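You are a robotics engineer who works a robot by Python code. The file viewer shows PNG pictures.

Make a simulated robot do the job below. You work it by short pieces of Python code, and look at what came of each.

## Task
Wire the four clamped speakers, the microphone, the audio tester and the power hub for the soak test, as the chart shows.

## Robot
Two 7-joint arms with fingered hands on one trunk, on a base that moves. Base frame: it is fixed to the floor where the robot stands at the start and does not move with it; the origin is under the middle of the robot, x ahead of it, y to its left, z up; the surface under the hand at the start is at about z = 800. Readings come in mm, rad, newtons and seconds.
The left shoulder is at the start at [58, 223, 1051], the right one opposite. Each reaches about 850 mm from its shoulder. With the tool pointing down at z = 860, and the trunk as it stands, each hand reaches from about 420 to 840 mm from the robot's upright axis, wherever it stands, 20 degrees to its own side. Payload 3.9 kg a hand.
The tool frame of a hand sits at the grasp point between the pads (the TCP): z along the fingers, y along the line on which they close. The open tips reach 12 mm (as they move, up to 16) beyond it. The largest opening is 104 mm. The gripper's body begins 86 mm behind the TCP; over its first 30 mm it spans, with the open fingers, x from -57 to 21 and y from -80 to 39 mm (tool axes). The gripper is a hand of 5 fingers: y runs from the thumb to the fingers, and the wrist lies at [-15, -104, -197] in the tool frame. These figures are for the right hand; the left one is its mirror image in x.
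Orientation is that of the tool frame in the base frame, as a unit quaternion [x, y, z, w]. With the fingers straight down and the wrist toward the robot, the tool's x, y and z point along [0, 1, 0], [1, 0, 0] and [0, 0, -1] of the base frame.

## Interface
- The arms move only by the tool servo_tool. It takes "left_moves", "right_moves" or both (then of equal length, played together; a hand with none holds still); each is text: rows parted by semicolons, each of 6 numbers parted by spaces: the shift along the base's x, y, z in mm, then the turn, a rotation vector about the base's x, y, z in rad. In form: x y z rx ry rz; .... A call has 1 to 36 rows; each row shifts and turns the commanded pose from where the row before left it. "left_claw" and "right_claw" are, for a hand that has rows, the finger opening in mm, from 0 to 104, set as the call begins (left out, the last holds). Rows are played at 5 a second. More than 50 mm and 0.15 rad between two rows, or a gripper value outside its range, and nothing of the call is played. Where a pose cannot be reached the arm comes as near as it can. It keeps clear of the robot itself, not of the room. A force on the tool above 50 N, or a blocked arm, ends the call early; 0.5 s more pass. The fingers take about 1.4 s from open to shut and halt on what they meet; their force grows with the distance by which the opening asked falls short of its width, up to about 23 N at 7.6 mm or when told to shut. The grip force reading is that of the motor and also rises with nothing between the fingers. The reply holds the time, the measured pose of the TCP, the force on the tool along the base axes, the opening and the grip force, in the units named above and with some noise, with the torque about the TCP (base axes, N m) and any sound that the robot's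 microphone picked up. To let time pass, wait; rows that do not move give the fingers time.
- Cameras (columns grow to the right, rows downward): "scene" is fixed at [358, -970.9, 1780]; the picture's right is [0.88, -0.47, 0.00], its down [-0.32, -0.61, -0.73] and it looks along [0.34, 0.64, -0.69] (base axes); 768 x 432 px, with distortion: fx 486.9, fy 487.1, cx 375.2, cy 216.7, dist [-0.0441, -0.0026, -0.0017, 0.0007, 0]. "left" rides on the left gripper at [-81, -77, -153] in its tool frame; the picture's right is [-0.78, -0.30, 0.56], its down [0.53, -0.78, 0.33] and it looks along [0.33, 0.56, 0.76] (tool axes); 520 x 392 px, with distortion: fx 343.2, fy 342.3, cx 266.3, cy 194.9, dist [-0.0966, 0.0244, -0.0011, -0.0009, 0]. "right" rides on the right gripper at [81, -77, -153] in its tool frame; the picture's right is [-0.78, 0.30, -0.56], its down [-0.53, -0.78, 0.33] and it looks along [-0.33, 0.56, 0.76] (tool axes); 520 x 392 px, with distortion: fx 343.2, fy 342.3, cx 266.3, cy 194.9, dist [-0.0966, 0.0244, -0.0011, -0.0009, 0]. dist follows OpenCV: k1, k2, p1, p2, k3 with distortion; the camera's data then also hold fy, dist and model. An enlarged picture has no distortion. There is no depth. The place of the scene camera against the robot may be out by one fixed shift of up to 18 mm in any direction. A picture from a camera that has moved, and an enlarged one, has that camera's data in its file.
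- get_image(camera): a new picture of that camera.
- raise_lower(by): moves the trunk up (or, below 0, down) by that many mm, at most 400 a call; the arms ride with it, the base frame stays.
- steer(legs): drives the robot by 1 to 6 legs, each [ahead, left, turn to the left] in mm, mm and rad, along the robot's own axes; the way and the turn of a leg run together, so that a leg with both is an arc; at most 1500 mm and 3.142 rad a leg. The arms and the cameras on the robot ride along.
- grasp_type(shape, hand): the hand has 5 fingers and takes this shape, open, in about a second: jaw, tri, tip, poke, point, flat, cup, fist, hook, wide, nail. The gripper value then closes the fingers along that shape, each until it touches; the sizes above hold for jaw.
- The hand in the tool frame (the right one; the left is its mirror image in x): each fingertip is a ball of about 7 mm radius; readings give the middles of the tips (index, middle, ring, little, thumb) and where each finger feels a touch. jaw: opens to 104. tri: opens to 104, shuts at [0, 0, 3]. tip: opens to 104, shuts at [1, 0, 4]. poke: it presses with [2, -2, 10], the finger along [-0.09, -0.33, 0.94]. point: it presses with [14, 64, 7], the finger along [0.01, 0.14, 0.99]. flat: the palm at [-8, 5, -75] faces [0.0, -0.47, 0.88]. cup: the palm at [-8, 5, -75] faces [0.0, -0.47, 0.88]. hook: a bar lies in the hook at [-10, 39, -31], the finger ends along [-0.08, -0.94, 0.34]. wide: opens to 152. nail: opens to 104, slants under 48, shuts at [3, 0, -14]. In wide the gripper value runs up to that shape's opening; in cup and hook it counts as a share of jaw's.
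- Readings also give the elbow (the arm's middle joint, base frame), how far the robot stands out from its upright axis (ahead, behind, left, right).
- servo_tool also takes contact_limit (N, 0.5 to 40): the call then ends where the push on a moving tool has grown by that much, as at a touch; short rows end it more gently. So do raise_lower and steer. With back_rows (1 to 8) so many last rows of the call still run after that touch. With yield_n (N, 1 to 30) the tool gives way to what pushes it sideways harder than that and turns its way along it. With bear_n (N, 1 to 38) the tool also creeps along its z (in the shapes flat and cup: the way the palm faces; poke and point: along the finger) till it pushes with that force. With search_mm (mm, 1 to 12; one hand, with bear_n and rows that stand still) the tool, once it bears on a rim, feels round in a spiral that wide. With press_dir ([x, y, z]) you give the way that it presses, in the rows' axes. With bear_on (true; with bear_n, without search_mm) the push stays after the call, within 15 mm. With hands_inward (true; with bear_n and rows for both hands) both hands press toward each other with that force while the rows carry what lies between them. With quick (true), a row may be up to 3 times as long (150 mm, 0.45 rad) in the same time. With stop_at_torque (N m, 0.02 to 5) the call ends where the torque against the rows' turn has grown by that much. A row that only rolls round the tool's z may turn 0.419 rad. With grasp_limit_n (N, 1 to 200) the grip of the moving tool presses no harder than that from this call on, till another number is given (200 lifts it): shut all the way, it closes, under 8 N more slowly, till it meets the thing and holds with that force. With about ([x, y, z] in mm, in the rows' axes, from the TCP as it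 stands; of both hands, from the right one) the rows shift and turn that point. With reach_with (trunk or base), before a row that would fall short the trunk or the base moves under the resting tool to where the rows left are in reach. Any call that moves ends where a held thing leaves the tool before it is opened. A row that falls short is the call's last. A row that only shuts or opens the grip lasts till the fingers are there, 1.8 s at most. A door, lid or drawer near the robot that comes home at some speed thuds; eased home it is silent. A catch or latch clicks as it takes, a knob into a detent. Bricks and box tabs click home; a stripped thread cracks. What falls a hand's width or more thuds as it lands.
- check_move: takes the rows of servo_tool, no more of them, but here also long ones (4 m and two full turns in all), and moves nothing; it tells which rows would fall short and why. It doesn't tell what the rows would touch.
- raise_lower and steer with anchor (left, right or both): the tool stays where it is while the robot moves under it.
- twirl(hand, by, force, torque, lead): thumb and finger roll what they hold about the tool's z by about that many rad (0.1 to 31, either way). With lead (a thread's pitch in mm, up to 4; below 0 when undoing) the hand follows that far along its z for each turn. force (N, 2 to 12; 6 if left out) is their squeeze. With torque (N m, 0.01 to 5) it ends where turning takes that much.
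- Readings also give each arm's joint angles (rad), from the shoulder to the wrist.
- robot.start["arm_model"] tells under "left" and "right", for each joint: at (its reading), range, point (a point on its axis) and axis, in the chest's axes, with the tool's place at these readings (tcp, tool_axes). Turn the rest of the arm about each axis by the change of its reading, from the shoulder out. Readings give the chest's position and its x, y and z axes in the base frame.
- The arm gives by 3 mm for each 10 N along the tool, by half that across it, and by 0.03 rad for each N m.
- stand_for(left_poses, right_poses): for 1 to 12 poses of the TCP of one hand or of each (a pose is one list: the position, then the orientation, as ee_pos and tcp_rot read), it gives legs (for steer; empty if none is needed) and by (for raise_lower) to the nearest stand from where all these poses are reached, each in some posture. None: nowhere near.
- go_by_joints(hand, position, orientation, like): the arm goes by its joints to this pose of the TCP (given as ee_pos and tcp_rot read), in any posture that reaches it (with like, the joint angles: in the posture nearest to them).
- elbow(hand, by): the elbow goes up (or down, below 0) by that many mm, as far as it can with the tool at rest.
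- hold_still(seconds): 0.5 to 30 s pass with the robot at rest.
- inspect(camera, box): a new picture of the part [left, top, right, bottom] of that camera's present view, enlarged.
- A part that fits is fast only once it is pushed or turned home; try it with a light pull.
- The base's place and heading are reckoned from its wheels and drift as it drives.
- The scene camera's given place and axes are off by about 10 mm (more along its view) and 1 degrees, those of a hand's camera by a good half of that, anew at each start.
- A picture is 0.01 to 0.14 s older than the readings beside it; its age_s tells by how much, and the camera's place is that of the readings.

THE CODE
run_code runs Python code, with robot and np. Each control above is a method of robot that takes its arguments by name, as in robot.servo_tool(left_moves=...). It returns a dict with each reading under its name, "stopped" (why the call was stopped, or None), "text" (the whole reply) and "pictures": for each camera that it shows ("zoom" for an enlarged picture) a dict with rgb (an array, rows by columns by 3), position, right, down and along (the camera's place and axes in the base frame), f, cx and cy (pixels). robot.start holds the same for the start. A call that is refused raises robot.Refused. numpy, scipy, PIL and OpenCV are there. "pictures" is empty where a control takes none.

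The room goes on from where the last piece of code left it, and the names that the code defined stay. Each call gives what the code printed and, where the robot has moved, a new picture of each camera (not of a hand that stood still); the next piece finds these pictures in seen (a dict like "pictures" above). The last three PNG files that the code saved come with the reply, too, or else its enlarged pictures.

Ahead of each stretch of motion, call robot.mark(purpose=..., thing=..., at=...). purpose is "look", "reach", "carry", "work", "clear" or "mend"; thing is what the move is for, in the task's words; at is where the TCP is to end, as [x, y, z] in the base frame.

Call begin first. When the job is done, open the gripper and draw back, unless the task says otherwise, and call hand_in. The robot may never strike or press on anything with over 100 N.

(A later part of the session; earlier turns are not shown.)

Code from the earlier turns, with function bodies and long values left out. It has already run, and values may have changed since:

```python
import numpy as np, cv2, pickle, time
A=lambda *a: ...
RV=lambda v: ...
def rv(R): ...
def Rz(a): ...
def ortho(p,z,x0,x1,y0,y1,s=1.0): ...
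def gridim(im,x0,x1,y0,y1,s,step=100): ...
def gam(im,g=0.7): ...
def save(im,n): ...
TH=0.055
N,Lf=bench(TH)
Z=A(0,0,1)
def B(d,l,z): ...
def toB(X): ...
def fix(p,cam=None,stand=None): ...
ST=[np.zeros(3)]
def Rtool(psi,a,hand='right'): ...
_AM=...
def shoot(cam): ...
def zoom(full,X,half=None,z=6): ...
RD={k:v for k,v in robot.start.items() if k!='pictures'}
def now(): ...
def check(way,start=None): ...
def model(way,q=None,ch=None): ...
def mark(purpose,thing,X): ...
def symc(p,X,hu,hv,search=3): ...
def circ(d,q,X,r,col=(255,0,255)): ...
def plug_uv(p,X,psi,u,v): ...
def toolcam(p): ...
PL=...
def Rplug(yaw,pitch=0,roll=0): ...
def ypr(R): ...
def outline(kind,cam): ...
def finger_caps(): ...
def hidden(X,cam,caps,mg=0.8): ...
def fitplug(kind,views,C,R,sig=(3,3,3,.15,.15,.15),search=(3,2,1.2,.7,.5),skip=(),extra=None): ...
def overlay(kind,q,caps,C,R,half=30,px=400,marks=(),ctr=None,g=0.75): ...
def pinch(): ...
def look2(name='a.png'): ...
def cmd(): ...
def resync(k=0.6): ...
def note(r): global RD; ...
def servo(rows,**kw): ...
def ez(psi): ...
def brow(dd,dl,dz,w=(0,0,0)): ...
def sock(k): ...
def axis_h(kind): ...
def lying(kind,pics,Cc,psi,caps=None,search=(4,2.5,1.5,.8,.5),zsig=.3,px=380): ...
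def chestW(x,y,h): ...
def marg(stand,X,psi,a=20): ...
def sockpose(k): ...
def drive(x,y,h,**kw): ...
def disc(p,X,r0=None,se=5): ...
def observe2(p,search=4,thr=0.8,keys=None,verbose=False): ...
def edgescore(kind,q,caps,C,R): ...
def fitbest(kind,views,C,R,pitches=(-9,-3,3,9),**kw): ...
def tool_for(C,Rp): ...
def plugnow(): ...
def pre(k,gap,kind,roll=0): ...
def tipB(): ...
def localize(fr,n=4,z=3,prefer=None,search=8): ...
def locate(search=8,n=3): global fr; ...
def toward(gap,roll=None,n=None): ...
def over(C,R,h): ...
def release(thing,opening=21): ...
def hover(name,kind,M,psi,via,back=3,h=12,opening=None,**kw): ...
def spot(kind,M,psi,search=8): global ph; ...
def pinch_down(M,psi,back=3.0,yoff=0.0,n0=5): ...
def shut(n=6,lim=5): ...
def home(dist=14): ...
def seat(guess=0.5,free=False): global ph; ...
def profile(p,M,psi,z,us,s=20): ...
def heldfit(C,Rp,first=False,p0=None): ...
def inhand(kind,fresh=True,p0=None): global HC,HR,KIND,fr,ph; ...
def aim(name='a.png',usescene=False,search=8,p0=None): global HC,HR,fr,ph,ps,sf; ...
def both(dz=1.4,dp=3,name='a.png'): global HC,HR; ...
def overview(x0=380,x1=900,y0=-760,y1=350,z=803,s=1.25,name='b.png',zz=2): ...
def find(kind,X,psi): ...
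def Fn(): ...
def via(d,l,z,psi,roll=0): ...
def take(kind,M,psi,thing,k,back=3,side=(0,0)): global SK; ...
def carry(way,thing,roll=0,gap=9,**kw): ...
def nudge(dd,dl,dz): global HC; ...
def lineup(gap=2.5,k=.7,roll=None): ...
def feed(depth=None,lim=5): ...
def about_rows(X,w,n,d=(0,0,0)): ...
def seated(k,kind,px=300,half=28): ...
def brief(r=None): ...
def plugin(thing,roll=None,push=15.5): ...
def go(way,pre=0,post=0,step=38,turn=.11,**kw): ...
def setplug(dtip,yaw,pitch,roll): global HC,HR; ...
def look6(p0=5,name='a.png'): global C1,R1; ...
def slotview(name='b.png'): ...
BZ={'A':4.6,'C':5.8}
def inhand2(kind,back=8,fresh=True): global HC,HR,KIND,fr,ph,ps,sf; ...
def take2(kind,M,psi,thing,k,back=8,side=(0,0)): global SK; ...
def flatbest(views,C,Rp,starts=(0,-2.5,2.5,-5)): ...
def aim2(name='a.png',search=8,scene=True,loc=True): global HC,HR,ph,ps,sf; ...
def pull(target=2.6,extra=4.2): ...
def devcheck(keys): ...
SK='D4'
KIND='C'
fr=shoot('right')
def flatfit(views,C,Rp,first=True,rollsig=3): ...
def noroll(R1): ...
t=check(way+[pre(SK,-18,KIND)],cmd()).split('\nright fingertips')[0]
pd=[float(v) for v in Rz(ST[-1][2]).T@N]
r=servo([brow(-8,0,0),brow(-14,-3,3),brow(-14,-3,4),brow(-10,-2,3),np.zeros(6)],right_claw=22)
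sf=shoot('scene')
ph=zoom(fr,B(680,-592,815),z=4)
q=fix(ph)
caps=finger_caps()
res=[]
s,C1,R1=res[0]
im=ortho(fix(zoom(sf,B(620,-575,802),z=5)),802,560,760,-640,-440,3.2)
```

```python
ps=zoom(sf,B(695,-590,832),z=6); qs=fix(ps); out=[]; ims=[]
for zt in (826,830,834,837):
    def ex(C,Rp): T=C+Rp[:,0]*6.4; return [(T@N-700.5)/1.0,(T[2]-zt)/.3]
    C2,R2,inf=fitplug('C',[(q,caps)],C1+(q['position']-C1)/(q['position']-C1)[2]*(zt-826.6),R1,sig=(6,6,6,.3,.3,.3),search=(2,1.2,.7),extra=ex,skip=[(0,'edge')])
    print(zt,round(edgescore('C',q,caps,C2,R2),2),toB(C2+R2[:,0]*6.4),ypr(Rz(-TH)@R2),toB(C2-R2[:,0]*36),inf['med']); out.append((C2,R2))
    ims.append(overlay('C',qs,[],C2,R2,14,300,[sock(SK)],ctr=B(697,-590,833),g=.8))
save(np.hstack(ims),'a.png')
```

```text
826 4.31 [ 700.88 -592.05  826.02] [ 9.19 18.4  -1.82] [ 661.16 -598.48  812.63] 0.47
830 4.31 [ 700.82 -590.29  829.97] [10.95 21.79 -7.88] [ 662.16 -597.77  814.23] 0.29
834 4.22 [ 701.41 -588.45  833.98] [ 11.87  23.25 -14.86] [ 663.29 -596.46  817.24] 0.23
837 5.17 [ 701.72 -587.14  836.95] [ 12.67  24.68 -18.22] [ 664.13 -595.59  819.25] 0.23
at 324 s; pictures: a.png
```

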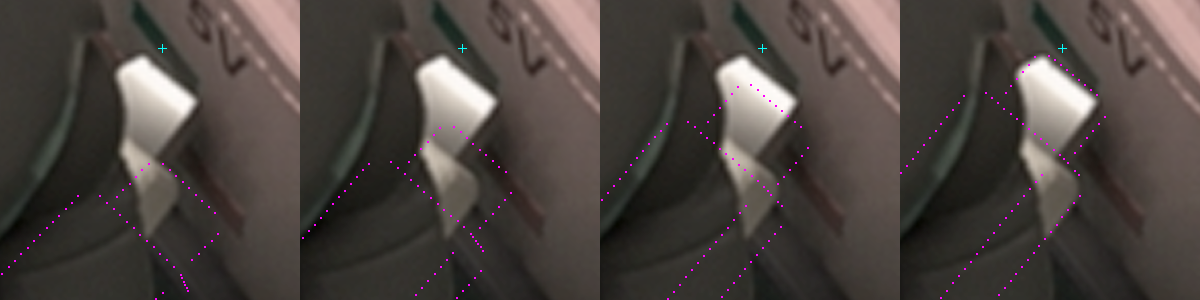

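```python
CL,RL=out[3]; RL=RL@RV([np.radians(4.6),0,0]); TILT=np.radians(17); BM=A(3,-1,-14.3)
def grip_pose(C,Rp,up=1,back=21):
    Rt=Rp@Rtool(0,TILT); return C+Rp@A(-back,0,up)-Rt@BM,Rt
def ballpose(d,l,z,yaw,pit,roll,tilt):
    Rt=Rplug(TH+np.radians(yaw),np.radians(pit),np.radians(roll))@Rtool(0,np.radians(tilt)); return B(d,l,z)-Rt@BM,Rt
way=[ballpose(672,-640,854,0,0,-8,8),ballpose(685,-648,849,0,0,-13,10),ballpose(685,-618,849,0,0,-13,12),ballpose(682,-596,848,3,5,-13,17),grip_pose(CL,RL,12)]
model(way+[grip_pose(CL,RL,1)]); print([toB(w[0]).round() for w in way])
t=check(way+[grip_pose(CL,RL,1)],cmd()).split('\nright fingertips')[0]; print(t); assert t.startswith('every')
mark('mend','second white lead USB-C plug',grip_pose(CL,RL)[0])
r=go(way,step=20,turn=.1,post=2,right_claw=22)
locate(n=2); ph=zoom(fr,CL-RL[:,0]*13,z=4); sf=shoot('scene'); ps=zoom(sf,CL,z=6); caps=finger_caps()
save(np.hstack([overlay('C',fix(ph),caps,CL,RL,35,540,ctr=CL-RL[:,0]*16,g=.7),overlay('C',fix(ps),[],CL,RL,35,540,ctr=CL-RL[:,0]*10,g=.7)]),'a.png')
```

```text
[ 702. -609.  840.] [ 0.43  1.65 -1.24  1.32 -2.18  1.06 -0.78] err 0.0 margin 0.69 elbow [ 428. -512. 1221.]
   [ 716. -617.  835.] [ 0.28  1.59 -1.08  1.26 -2.29  1.1  -0.72] err 0.0 margin 0.57 elbow [ 435. -507. 1203.]
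   [ 715. -587.  835.] [ 0.21  1.59 -0.99  1.36 -2.35  1.16 -0.63] err 0.0 margin 0.52 elbow [ 435. -506. 1204.]
   [ 714. -565.  834.] [ 0.03  1.64 -0.94  1.52 -2.53  1.1  -0.29] err 0.0 margin 0.33 elbow [ 435. -507. 1220.]
   [ 709. -559.  824.] [-0.24  1.64 -0.94  1.61 -2.86  1.07  0.4 ] err 97.9 margin 0.00 elbow [ 435. -507. 1215.]
   [ 714. -560.  814.] [-0.26  1.6  -0.9   1.56 -2.86  1.05  0.37] err 102.3 margin 0.00 elbow [ 433. -508. 1202.]
[array([ 671., -643.,  840.]), array([ 685., -652.,  835.]), array([ 685., -622.,  835.]), array([ 685., -600.,  834.]), array([ 680., -594.,  824.])]
right hand would fall short: row 5, 6 (row 5: joint 1, 5 at its end (1 is at the shoulder); short by 3.0 mm and 0.07 rad; another posture of the arm reaches the last pose; with reach_with the robot looks for a place from which the rows are in reach)
Traceback (most recent call last):
  File "code161", line 8, in <module>
    t=check(way+[grip_pose(CL,RL,1)],cmd()).split('\nright fingertips')[0]; print(t); assert t.startswith('every')
                                                                                             ~~~~~~~~~~~~^^^^^^^^^
AssertionError
at 324 s; pictures: scene
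```

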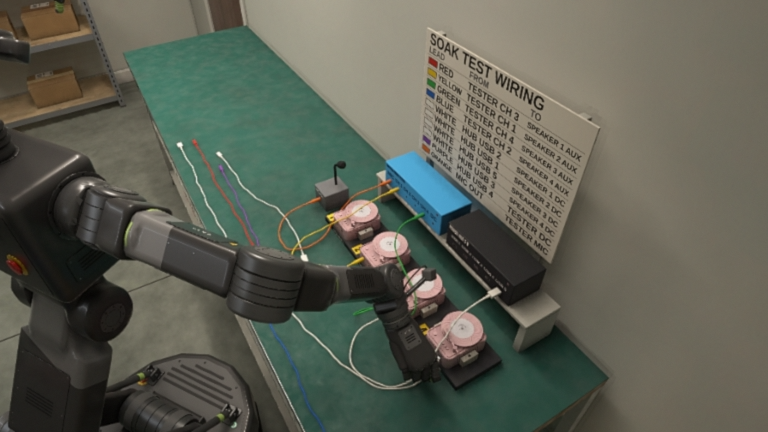

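```python
print(RD['right_joint angles'],_AM['right'][5].round(2).tolist())
base=way[:3]
for tl in (17,14,11,8,5):
  for yw,rl in ((12.7,-13.6),(10,-10),(8,-7)):
    TILT=np.radians(tl); Rp=Rplug(TH+np.radians(yw),np.radians(24.7),np.radians(rl)); G=CL-RL[:,0]*21; Cq=G+Rp[:,0]*21
    w=base+[ballpose(682,-596,848,3,5,-12,tl),grip_pose(Cq,Rp,12),grip_pose(Cq,Rp,0)]
    t=check(w,cmd()).split('\nright fingertips')[0]; print(tl,yw,rl,t[:110])
```

```text
[0.841, 1.71, -1.562, 1.491, -2.129, 1.131, -0.785] [[-1.15, 2.97], [-0.4, 2.57], [-2.57, 2.57], [0.03, 2.51], [-2.86, 2.86], [-2.01, 2.01], [-3.0, 3.0]]
17 12.7 -13.6 right hand would fall short: row 5, 6 (row 5: joint 1, 5 at its end (1 is at the shoulder); short by 3.0 mm an
17 10 -10 right hand would fall short: row 5, 6 (row 5: joint 5 at its end (1 is at the shoulder); short by 5.0 mm and 0
17 8 -7 right hand would fall short: row 5, 6 (row 5: joint 5 at its end (1 is at the shoulder); short by 4.0 mm and 0
14 12.7 -13.6 right hand would fall short: row 5, 6 (row 5: joint 5 at its end (1 is at the shoulder); short by 4.0 mm and 0
14 10 -10 every row is in reach
14 8 -7 right hand would fall short: row 5 (row 5: joint 5 at its end (1 is at the shoulder); short by 2.0 mm and 0.07
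11 12.7 -13.6 every row is in reach
11 10 -10 every row is in reach
11 8 -7 every row is in reach
8 12.7 -13.6 every row is in reach
8 10 -10 every row is in reach
8 8 -7 every row is in reach
5 12.7 -13.6 every row is in reach
5 10 -10 every row is in reach
5 8 -7 every row is in reach
at 324 s; pictures: scene
```

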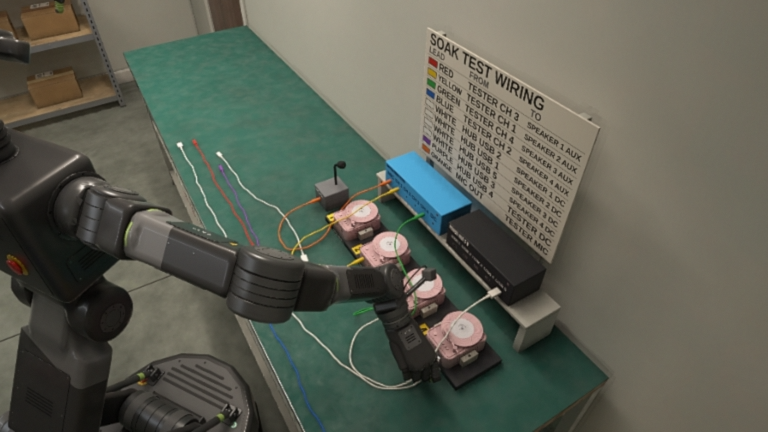

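```python
TILT=np.radians(10)
way=base+[ballpose(682,-596,848,3,5,-12,10),grip_pose(CL,RL,12,22)]
mark('mend','second white lead USB-C plug',grip_pose(CL,RL)[0])
r=go(way,step=20,turn=.1,post=2,right_claw=22); print(RD['right_joint angles'])
locate(n=2); ph=zoom(fr,CL-RL[:,0]*13,z=4); sf=shoot('scene'); ps=zoom(sf,CL,z=6); caps=finger_caps()
save(np.hstack([overlay('C',fix(ph),caps,CL,RL,35,540,ctr=CL-RL[:,0]*16,g=.7),overlay('C',fix(ps),[],CL,RL,35,540,ctr=CL-RL[:,0]*10,g=.7)]),'a.png')
```

```text
t 329.1  tcpB [ 673.3 -593.7  823.3] F [-0.26, -0.04, 0.09] w 21.9 gf 0.1 touch None
    off the command by [-4.17  0.42  0.49] [ 2.03  3.46 -0.97]
[-0.93, 1.864, -0.459, 1.627, -2.855, 0.958, 0.513]
 landmarks ['dsc4', 'f40', 'k4', 'oA4', 's4A', 'sp4'] (0.33, []) ex [ 0.6 -0.5  0.   0.2  0.4 -0.6] st [-4.95 -0.   16.05]
at 329 s; pictures: scene, right, a.png
```

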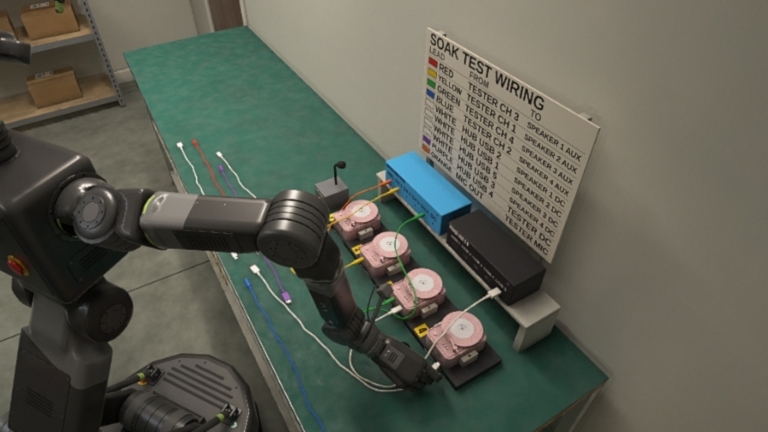

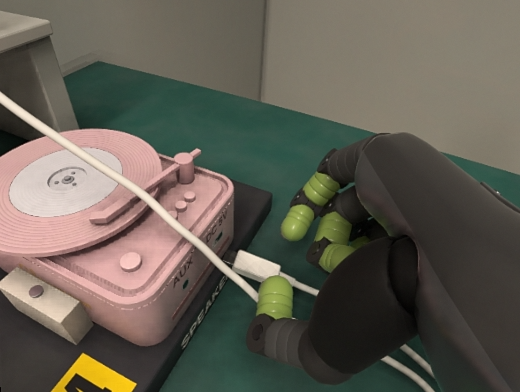

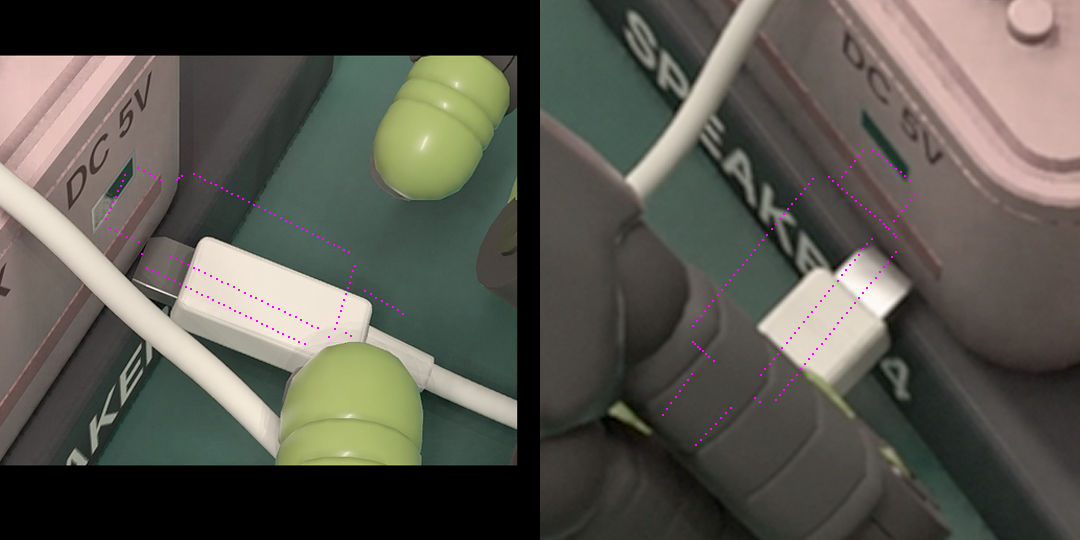

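```python
V=[(fix(ph),caps),(fix(ps),caps)]; res=[]
for dz in (-12,-16,-20):
  for pit in (12,22):
    Rp=Rplug(TH+np.radians(12),np.radians(pit),np.radians(-8)); C=CL+B(-1,-1,dz)
    C1,R1,inf=fitplug('C',V,C,Rp,sig=(6,6,6,.3,.3,.3),search=(5,3,2,1.2,.7,.5))
    res.append((round(edgescore('C',V[0][0],caps,C1,R1)+edgescore('C',V[1][0],caps,C1,R1),2),C1,R1,inf))
res.sort(key=lambda o:-o[0])
for s,C1,R1,inf in res[:4]: print(s,toB(C1),ypr(Rz(-TH)@R1),toB(C1-R1[:,0]*21),inf['n'],inf['med'])
s,CL,RL,_=res[0]
save(np.hstack([overlay('C',fix(ph),caps,CL,RL,35,540,ctr=CL-RL[:,0]*16,g=.7),overlay('C',fix(ps),[],CL,RL,35,540,ctr=CL-RL[:,0]*10,g=.7)]),'a.png')
P,R=now(); print([toB(P+R@A(RD['right_fingertips'][i])).round(1) for i in range(5)])
```

```text
11.75 [ 694.5  -591.74  818.26] [12.55 17.35 -8.97] [ 674.94 -596.1   812.  ] [127  74] 0.62
11.75 [ 694.5  -591.74  818.26] [12.54 17.34 -8.96] [ 674.94 -596.1   812.  ] [127  74] 0.62
11.74 [ 694.5  -591.75  818.26] [12.64 17.47 -9.02] [ 674.95 -596.13  811.95] [127  73] 0.62
11.74 [ 694.5  -591.75  818.25] [12.61 17.43 -9.01] [ 674.95 -596.12  811.96] [127  73] 0.62
[array([ 668.8, -608.8,  839.2]), array([ 638.2, -586.4,  855.1]), array([ 618.8, -586.3,  852.8]), array([ 606.5, -587.4,  851.1]), array([ 664. , -572.9,  832.9])]
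at 329 s; pictures: a.png
```

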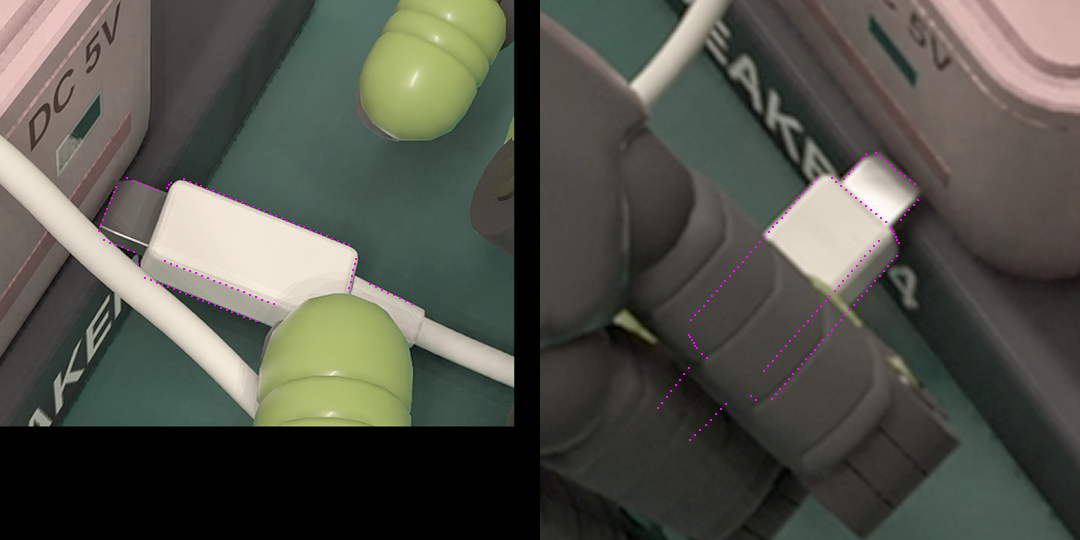

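```python
RLt=RL@RV([np.radians(4),0,0])
for tl in (17,15,13,11,9):
    TILT=np.radians(tl); way=[grip_pose(CL,RLt,14,21.5),grip_pose(CL,RLt,1,21.5)]
    t=check(way,cmd()).split('\nright fingertips')[0]
    if t.startswith('every'): break
print(tl,t)
if tl==17: pass
r=go(way,step=9,turn=.06,post=2,right_claw=17); print(RD['right_joint angles'])
locate(n=2); ph=zoom(fr,CL-RL[:,0]*13,z=4); sf=shoot('scene'); ps=zoom(sf,CL,z=6); caps=finger_caps()
V=[(fix(ph),caps),(fix(ps),caps)]; CL,RL,inf=fitplug('C',V,CL,RL,sig=(6,6,6,.3,.3,.3),search=(3,2,1.2,.7,.5)); print(toB(CL),ypr(Rz(-TH)@RL),inf)
P,R=now(); print([(RL.T@(P+R@A(RD['right_fingertips'][i])-CL)).round(1) for i in (0,4)])
save(np.hstack([overlay('C',fix(ph),caps,CL,RL,35,540,ctr=CL-RL[:,0]*16,g=.7),overlay('C',fix(ps),[],CL,RL,35,540,ctr=CL-RL[:,0]*10,g=.7)]),'a.png')
```

```text
11 every row is in reach
t 330.8  tcpB [ 676.5 -596.4  799.6] F [0.35, 0.32, 0.78] w 16.8 gf 0.0 touch None
    off the command by [-2.2   0.98  0.68] [-1.25  2.15  4.11]
[-0.813, 1.782, -0.508, 1.513, -2.827, 0.705, 0.307]
 landmarks ['dsc4', 'f40', 'k4', 'oA4', 'oD4', 's4A'] (0.69, []) ex [-0.   0.4 -0.2  0.3 -0.9  0.3] st [-4.97 -0.02 16.02]
[ 694.56 -591.82  818.16] [11.36 16.26 -9.04] {'sd': array([0.08, 0.07, 0.13, 0.55, 0.92, 0.37]), 'n': array([170,  63]), 'med': 0.52}
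[array([-23. , -16.5,   0.8]), array([-24.3,  17.5,   3.6])]
at 331 s; pictures: scene, right, a.png
```

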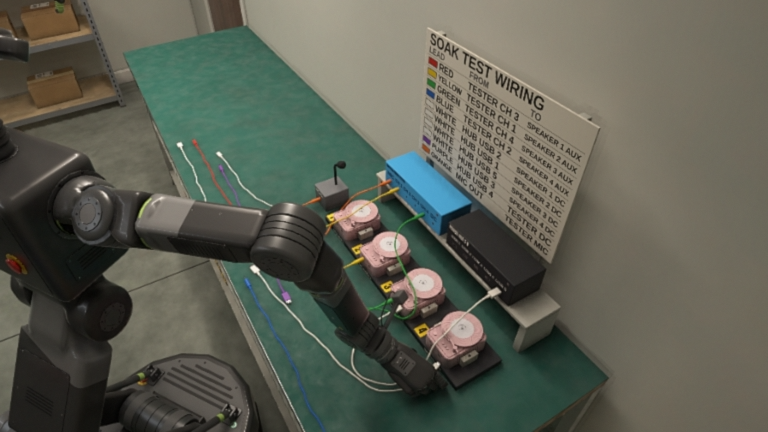

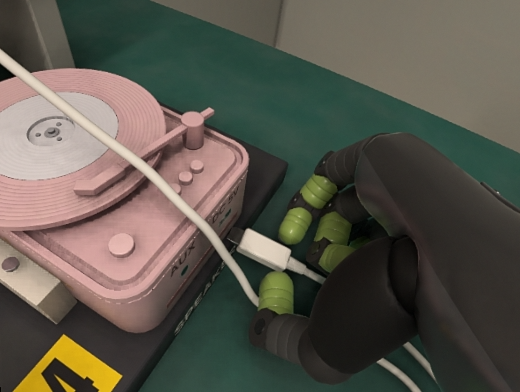

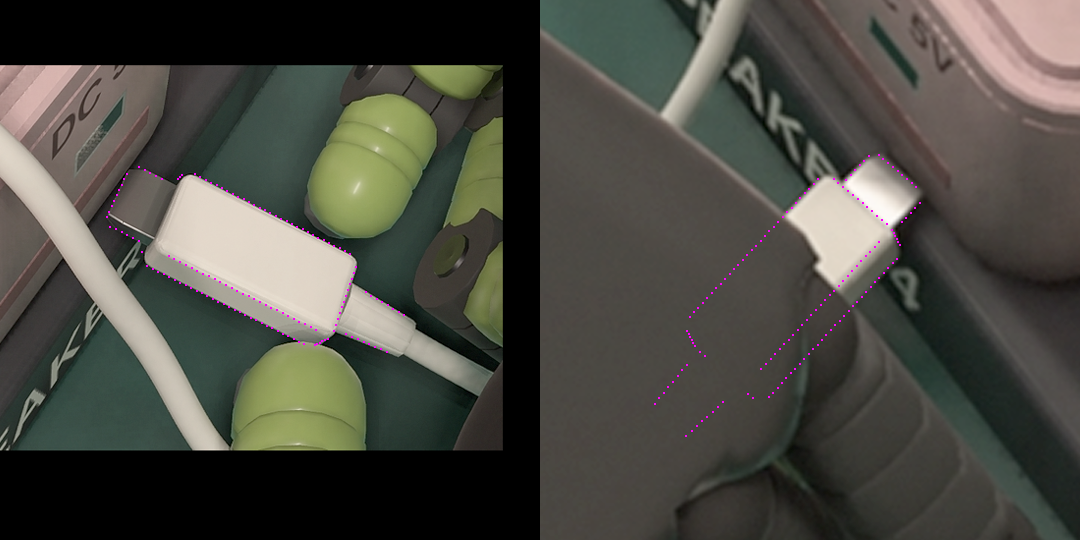

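```python
Qs=Rz(ST[-1][2]).T; d=Qs@(RL@A(2.0,-.3,-1.2)); r=servo([np.r_[d,0,0,0]]+[np.zeros(6)]*5,right_claw=0,grasp_limit_n=7); print(r['right_fingertips'][0],r['right_fingertips'][4])
assert r.get('right_touch') and r['right_finger_force']>4
locate(n=2); ph=zoom(fr,CL-RL[:,0]*13,z=4); sf=shoot('scene'); ps=zoom(sf,CL,z=6); caps=finger_caps()
V=[(fix(ph),caps),(fix(ps),caps)]; CL,RL,inf=fitplug('C',V,CL,RL,sig=(6,6,6,.3,.3,.3),search=(3,2,1.2,.7,.5)); print(toB(CL),ypr(Rz(-TH)@RL),inf)
P,R=now(); print([(RL.T@(P+R@A(RD['right_fingertips'][i])-CL)).round(1) for i in (0,4)])
save(np.hstack([overlay('C',fix(ph),caps,CL,RL,35,540,ctr=CL-RL[:,0]*16,g=.7),overlay('C',fix(ps),[],CL,RL,35,540,ctr=CL-RL[:,0]*10,g=.7)]),'b.png')
HC=R.T@(CL-P); HR=R.T@RL@RV([np.radians(4),0,0]); print(HC,ypr(Rtool(0,TILT)@HR)); BZ['C']=float((RL.T@(P+R@BM-CL))[2]); print(BZ)
def tippose(dd,dl,dz,yaw,pit,roll=0):
    Rp=Rplug(TH+np.radians(yaw),np.radians(pit),np.radians(roll)); return tool_for(sock(SK)+B(dd,dl,dz)-Rp[:,0]*PL[KIND]['pl'],Rp)
way=[tippose(-5,-2,-12,7,13,-3),tippose(-5,0,0,0,8)]
mark('carry','second white lead USB-C plug',way[-1][0]); r=go(way,step=9,turn=.06,post=3,right_claw=0,grasp_limit_n=13)
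aim2(); slotview('c.png')
```

```text
t 332.4  tcpB [ 676.2 -594.6  798.2] F [0.02, 0.02, 0.72] w 8.1 gf 7.4 touch {0: [3.9, 5.0, -14.0], 4: [3.4, -7.0, -16.1]}
    off the command by [-4.79  2.84 -0.19] [-1.25  2.15  4.11]
[4.3, 10.1, -14.0] [2.8, -13.1, -15.9]
 landmarks ['dsc4', 'f40', 'k4', 'oA4', 's4A'] (0.29, []) ex [-0.4  0.2  0.4 -1.1 -0.6 -0.5] st [-4.95 -0.03 16.05]
[ 694.12 -590.75  818.17] [14.59 15.54 -8.04] {'sd': array([0.08, 0.07, 0.13, 0.62, 1.14, 0.5 ]), 'n': array([125,  64]), 'med': 0.58}
[array([-22.1,  -8. ,   0. ]), array([-23.2,  15.2,   2.6])]
[25.52  1.42 -8.9 ] [ 1.87 -1.51  1.5 ]
{'A': 4.6, 'C': 0.5353907492682377}
t 334.1  tcpB [ 666.3 -583.1  822.6] F [-0.19, -0.29, 0.02] w 7.1 gf 12.8 touch {0: [5.0, 5.1, -13.6], 4: [3.2, -7.1, -14.9]}
    off the command by [-2.28  0.46  0.97] [2.07 2.77 2.45]
 landmarks ['dsc4', 'k4'] (0.41, []) ex [-0.3 -0.3 -0.1  0.6 -0.8 -0.8] st [-4.95 -0.05 16.08]
 1 cam: tip [-8.36  5.62 -0.34] ypr [ 4.81  6.09 -1.48] balls [-21.26   0.28   1.81] [108] 0.4
 2 cam: tip [-8.41  5.95  0.34] ypr [ 5.47  7.4  -1.43] balls [-21.27   0.28   1.77] [107  36] 0.44
 in hand [24.09 -3.31 -8.96] [ 7.19 -1.78  0.81] cmd-meas [ 2.27 -0.54 -0.97]
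at 334 s; pictures: scene, right, b.png, a.png, c.png
```

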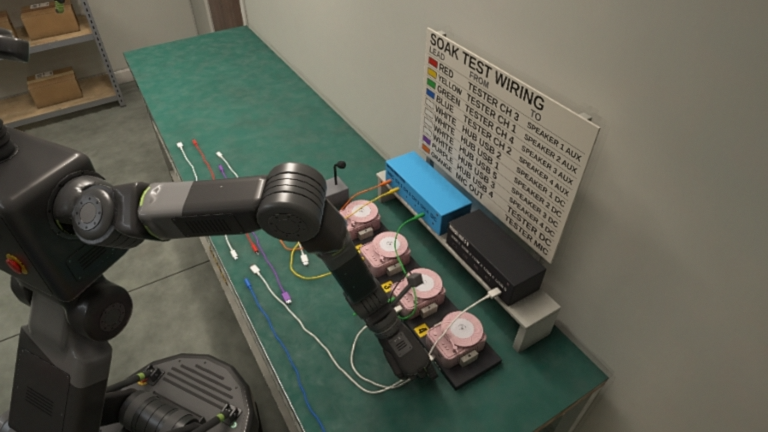

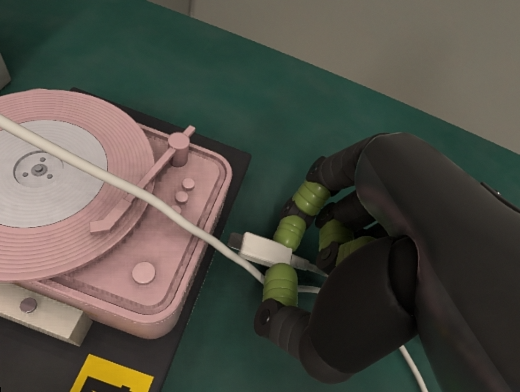

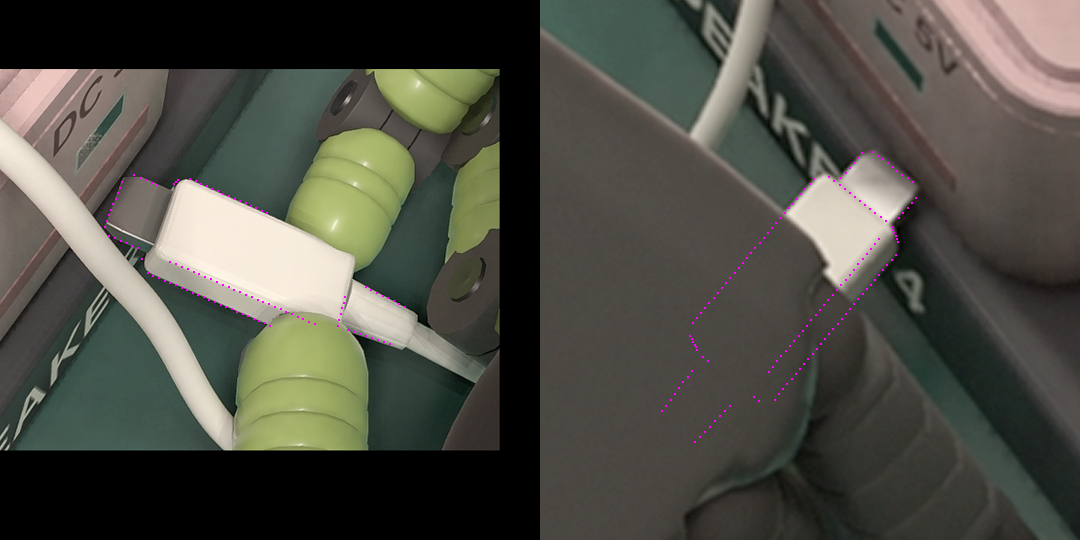

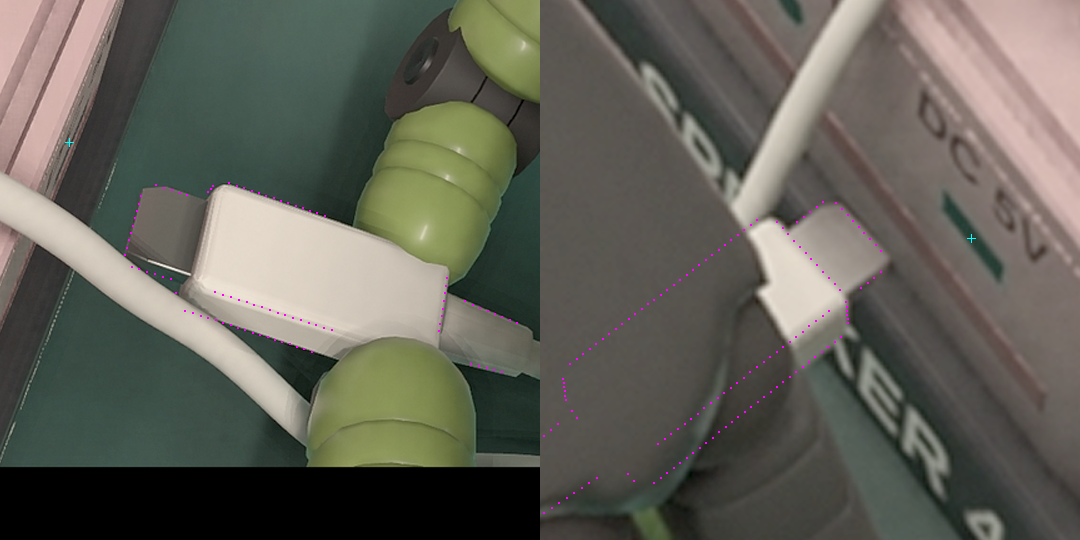

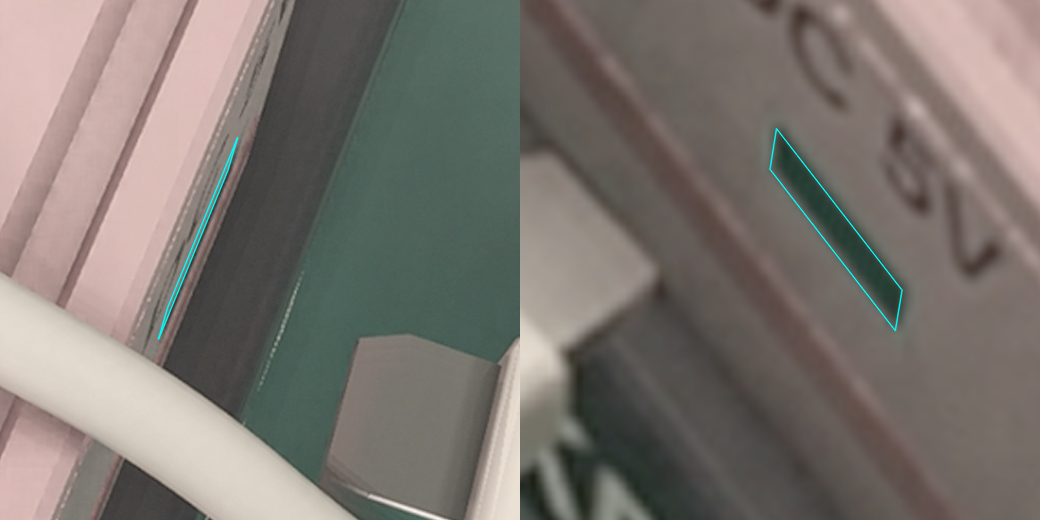

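```python
src='''
def totip(dd,dl,dz,yaw=0,pit=0,roll=0,k=0,n=None,post=2,**kw):
    T,Rt=tippose(dd,dl,dz,yaw,pit,roll); P,R=now(); Qs=Rz(ST[-1][2]).T; d=Qs@(T-P-k*(cmd()[0]-P)); w=Qs@rv(Rt@R.T)
    n=n or max(2,int(np.ceil(np.linalg.norm(w)/.05)),int(np.ceil(np.linalg.norm(d)/5)))
    r=servo(np.vstack([np.tile(np.r_[d,w]/n,(n,1)),np.zeros((post,6))]),**kw); print('   tip',tipB(),'cmd-meas',toB(cmd()[0]-now()[0])); return r
def tippose(dd,dl,dz,yaw,pit,roll=0):
    Rp=Rplug(TH+np.radians(yaw),np.radians(pit),np.radians(roll)); return tool_for(sock(SK)+B(dd,dl,dz)-Rp[:,0]*PL[KIND]['pl'],Rp)
'''
open('lib11.py','a').write(src); exec(src)
BZ['C']=1.5
mark('work','second white lead USB-C plug into speaker 4 DC',pre(SK,-6.7,'C')[0])
totip(-2.5,0,0,0,5,0,k=.3); aim2(); slotview('c.png')
```

```text
t 335.2  tcpB [ 670.1 -584.9  823.7] F [0.12, 0.0, 0.17] w 7.1 gf 12.5 touch {0: [4.0, 5.5, -14.3], 4: [3.3, -6.7, -15.5]}
    off the command by [-2.87  1.53  1.02] [-2.35  0.43  2.41]
   tip [-3.77  1.33  0.39] cmd-meas [ 2.82 -1.63 -1.02]
 landmarks ['dsc4'] (0.06, []) ex [-0.2 -0.1 -0.2  0.1 -0.4  0.1] st [-4.95 -0.05 16.09]
 1 cam: tip [-2.35  0.27 -0.1 ] ypr [-0.88  3.23 -0.17] balls [-22.71   0.91   1.48] [111] 0.32
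 2 cam: tip [-2.37  0.75  0.8 ] ypr [0.08 4.99 0.35] balls [-22.68   0.93   1.48] [110  45] 0.41
 in hand [25.59 -2.9  -8.91] [ 7.24 -1.9   1.44] cmd-meas [ 2.82 -1.63 -1.02]
at 335 s; pictures: scene, right, a.png, c.png
```

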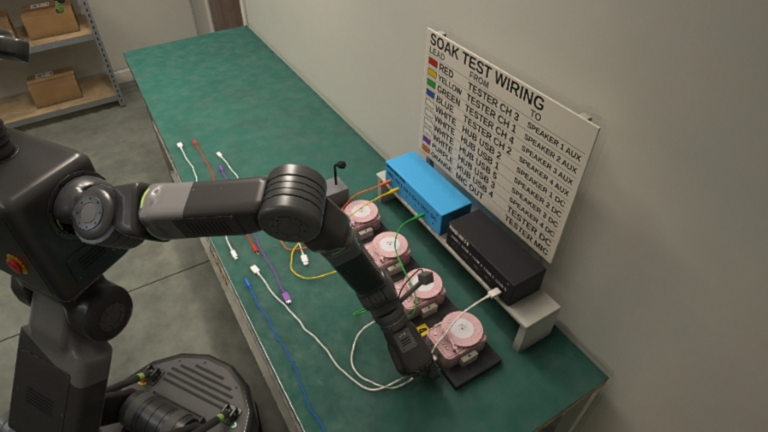

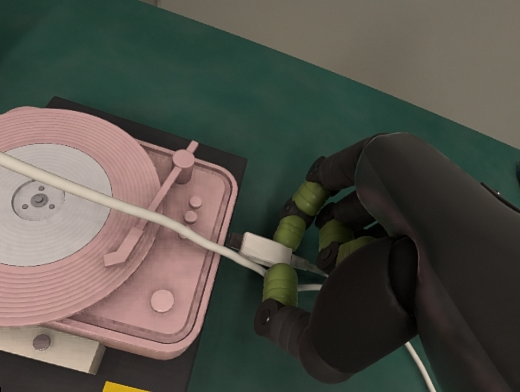

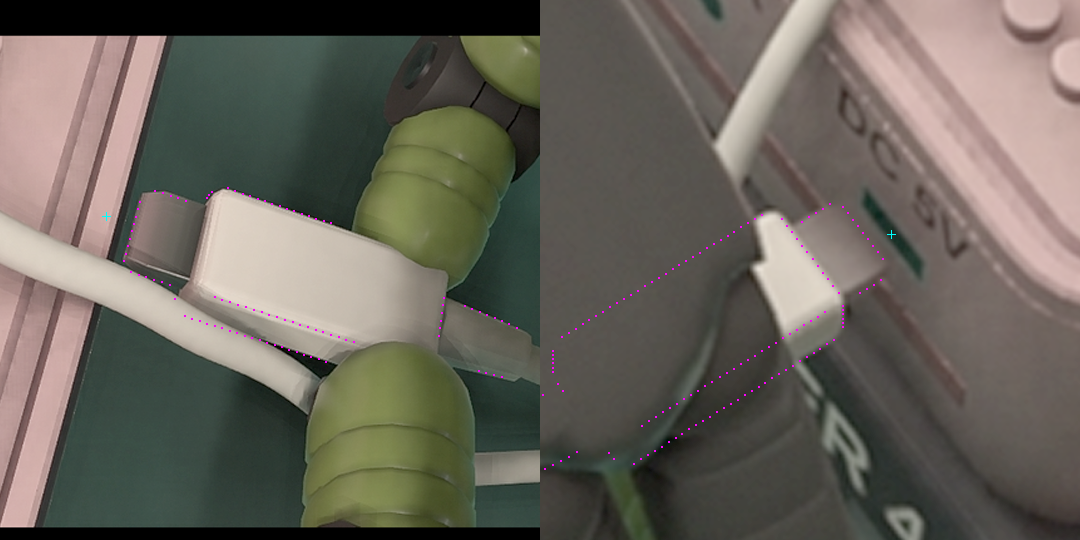

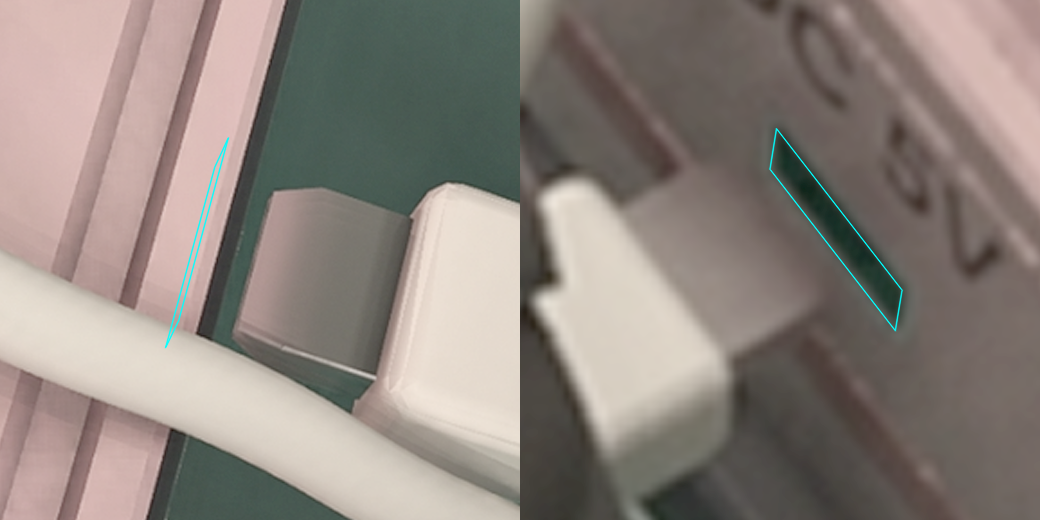

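```python
r=servo([brow(1,-.4,-.7),brow(1.5,0,-.1),brow(1.7,0,0),np.zeros(6),np.zeros(6)]); print(tipB()); aim2(); slotview('c.png')
```

```text
t 336.3  tcpB [ 673.8 -585.6  820.8] F [-1.61, 0.0, 0.11] w 7.1 gf 12.7 touch {0: [3.6, 5.8, -13.8], 4: [3.5, -6.6, -15.3]}
    off the command by [-3.39  1.19 -1.08] [-2.35  0.43  2.41]
[ 1.31  0.03 -2.1 ]
 landmarks ['dsc4'] (0.07, []) ex [-0.2 -0.2 -0.1  0.2 -0.3  0.1] st [-4.94 -0.06 16.09]
 1 cam: tip [-0.82  0.15  0.63] ypr [ 4.02 13.68 -1.75] balls [-20.58   2.46   2.93] [106] 0.74
 2 cam: tip [-0.04  0.13  0.57] ypr [ 2.68 10.71 -1.21] balls [-21.49   2.04   1.66] [106  41] 0.62
 in hand [ 25.04  -2.54 -11.19] [9.69 3.88 0.2 ] cmd-meas [ 3.34 -1.31  1.08]
at 336 s; pictures: scene, right, a.png, c.png
```

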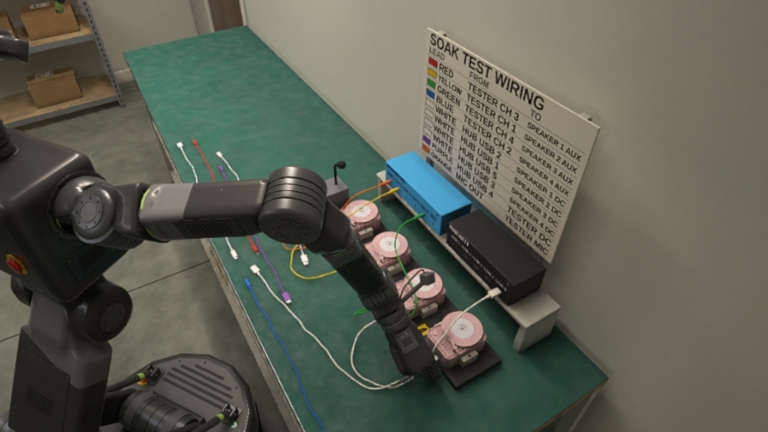

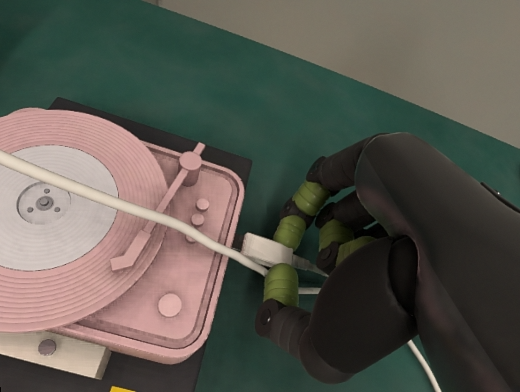

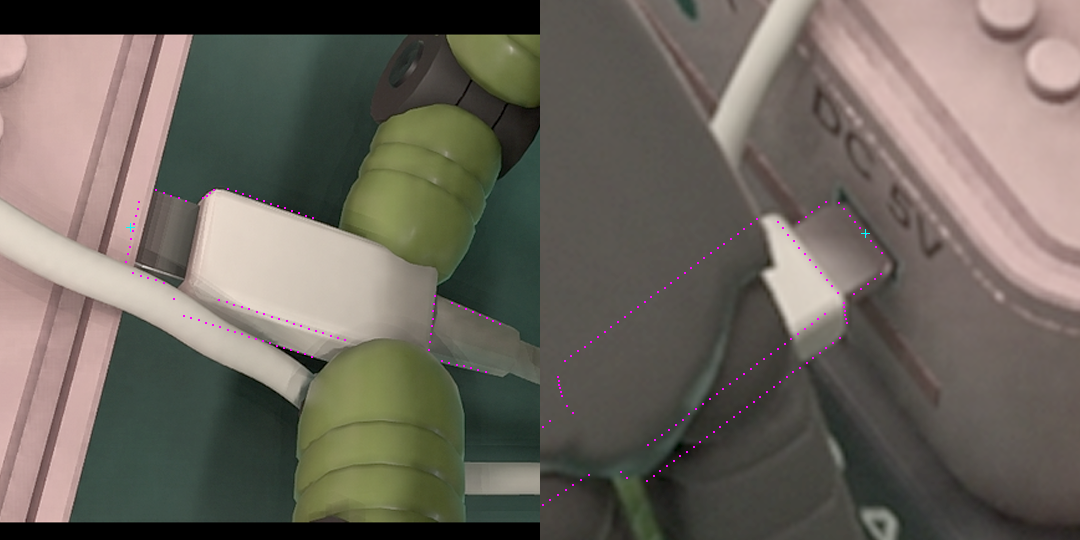

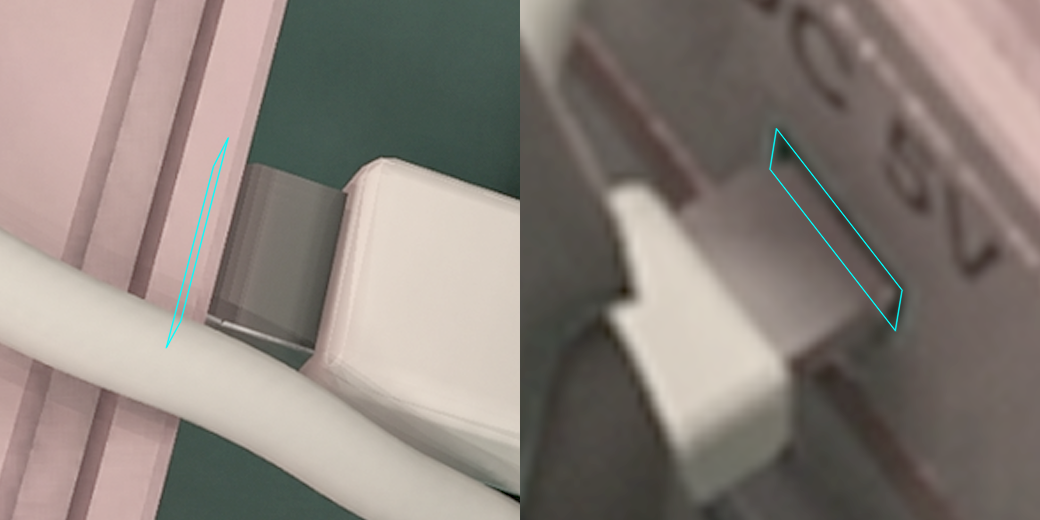

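```python
X=sock(SK); w=Lf*np.radians(7.5)+Z*np.radians(-1.5)
rows=about_rows(X,w,3,B(2.4,.3,-1.2)); print(rows.sum(0))
r=servo(np.vstack([rows,np.zeros((2,6))])); print(tipB())
P,R=now(); HC=R.T@(sock(SK)-N*5-P); HR=R.T@Rplug(TH); aim2(); slotview('c.png')
```

```text
[ 0.12  1.05  2.51 -0.    0.13 -0.03]
t 337.4  tcpB [ 672.8 -583.5  825. ] F [-2.67, -0.29, 0.26] w 7.0 gf 12.6 touch {0: [3.8, 4.6, -14.1], 4: [1.8, -7.4, -16.1]}
    off the command by [-4.6   2.25  0.62] [ 0.26 -3.47  0.68]
[1.2  1.43 1.18]
 landmarks ['dsc4'] (0.09, []) ex [ 0.2  0.3  0.1 -0.3  0.2 -0.2] st [-4.94 -0.05 16.09]
 1 cam: tip [-2.79  3.75  7.22] ypr [10.66 21.17 -1.08] balls [-17.93   3.58   3.19] [81] 0.54
 2 cam: tip [-2.85  3.56  6.96] ypr [10.25 20.72 -1.47] balls [-17.79   3.56   3.24] [78  0] 0.55
 in hand [ 22.17  -3.05 -15.61] [18.62 21.3  -0.45] cmd-meas [ 4.52 -2.4  -0.62]
at 337 s; pictures: scene, right, a.png, c.png
```

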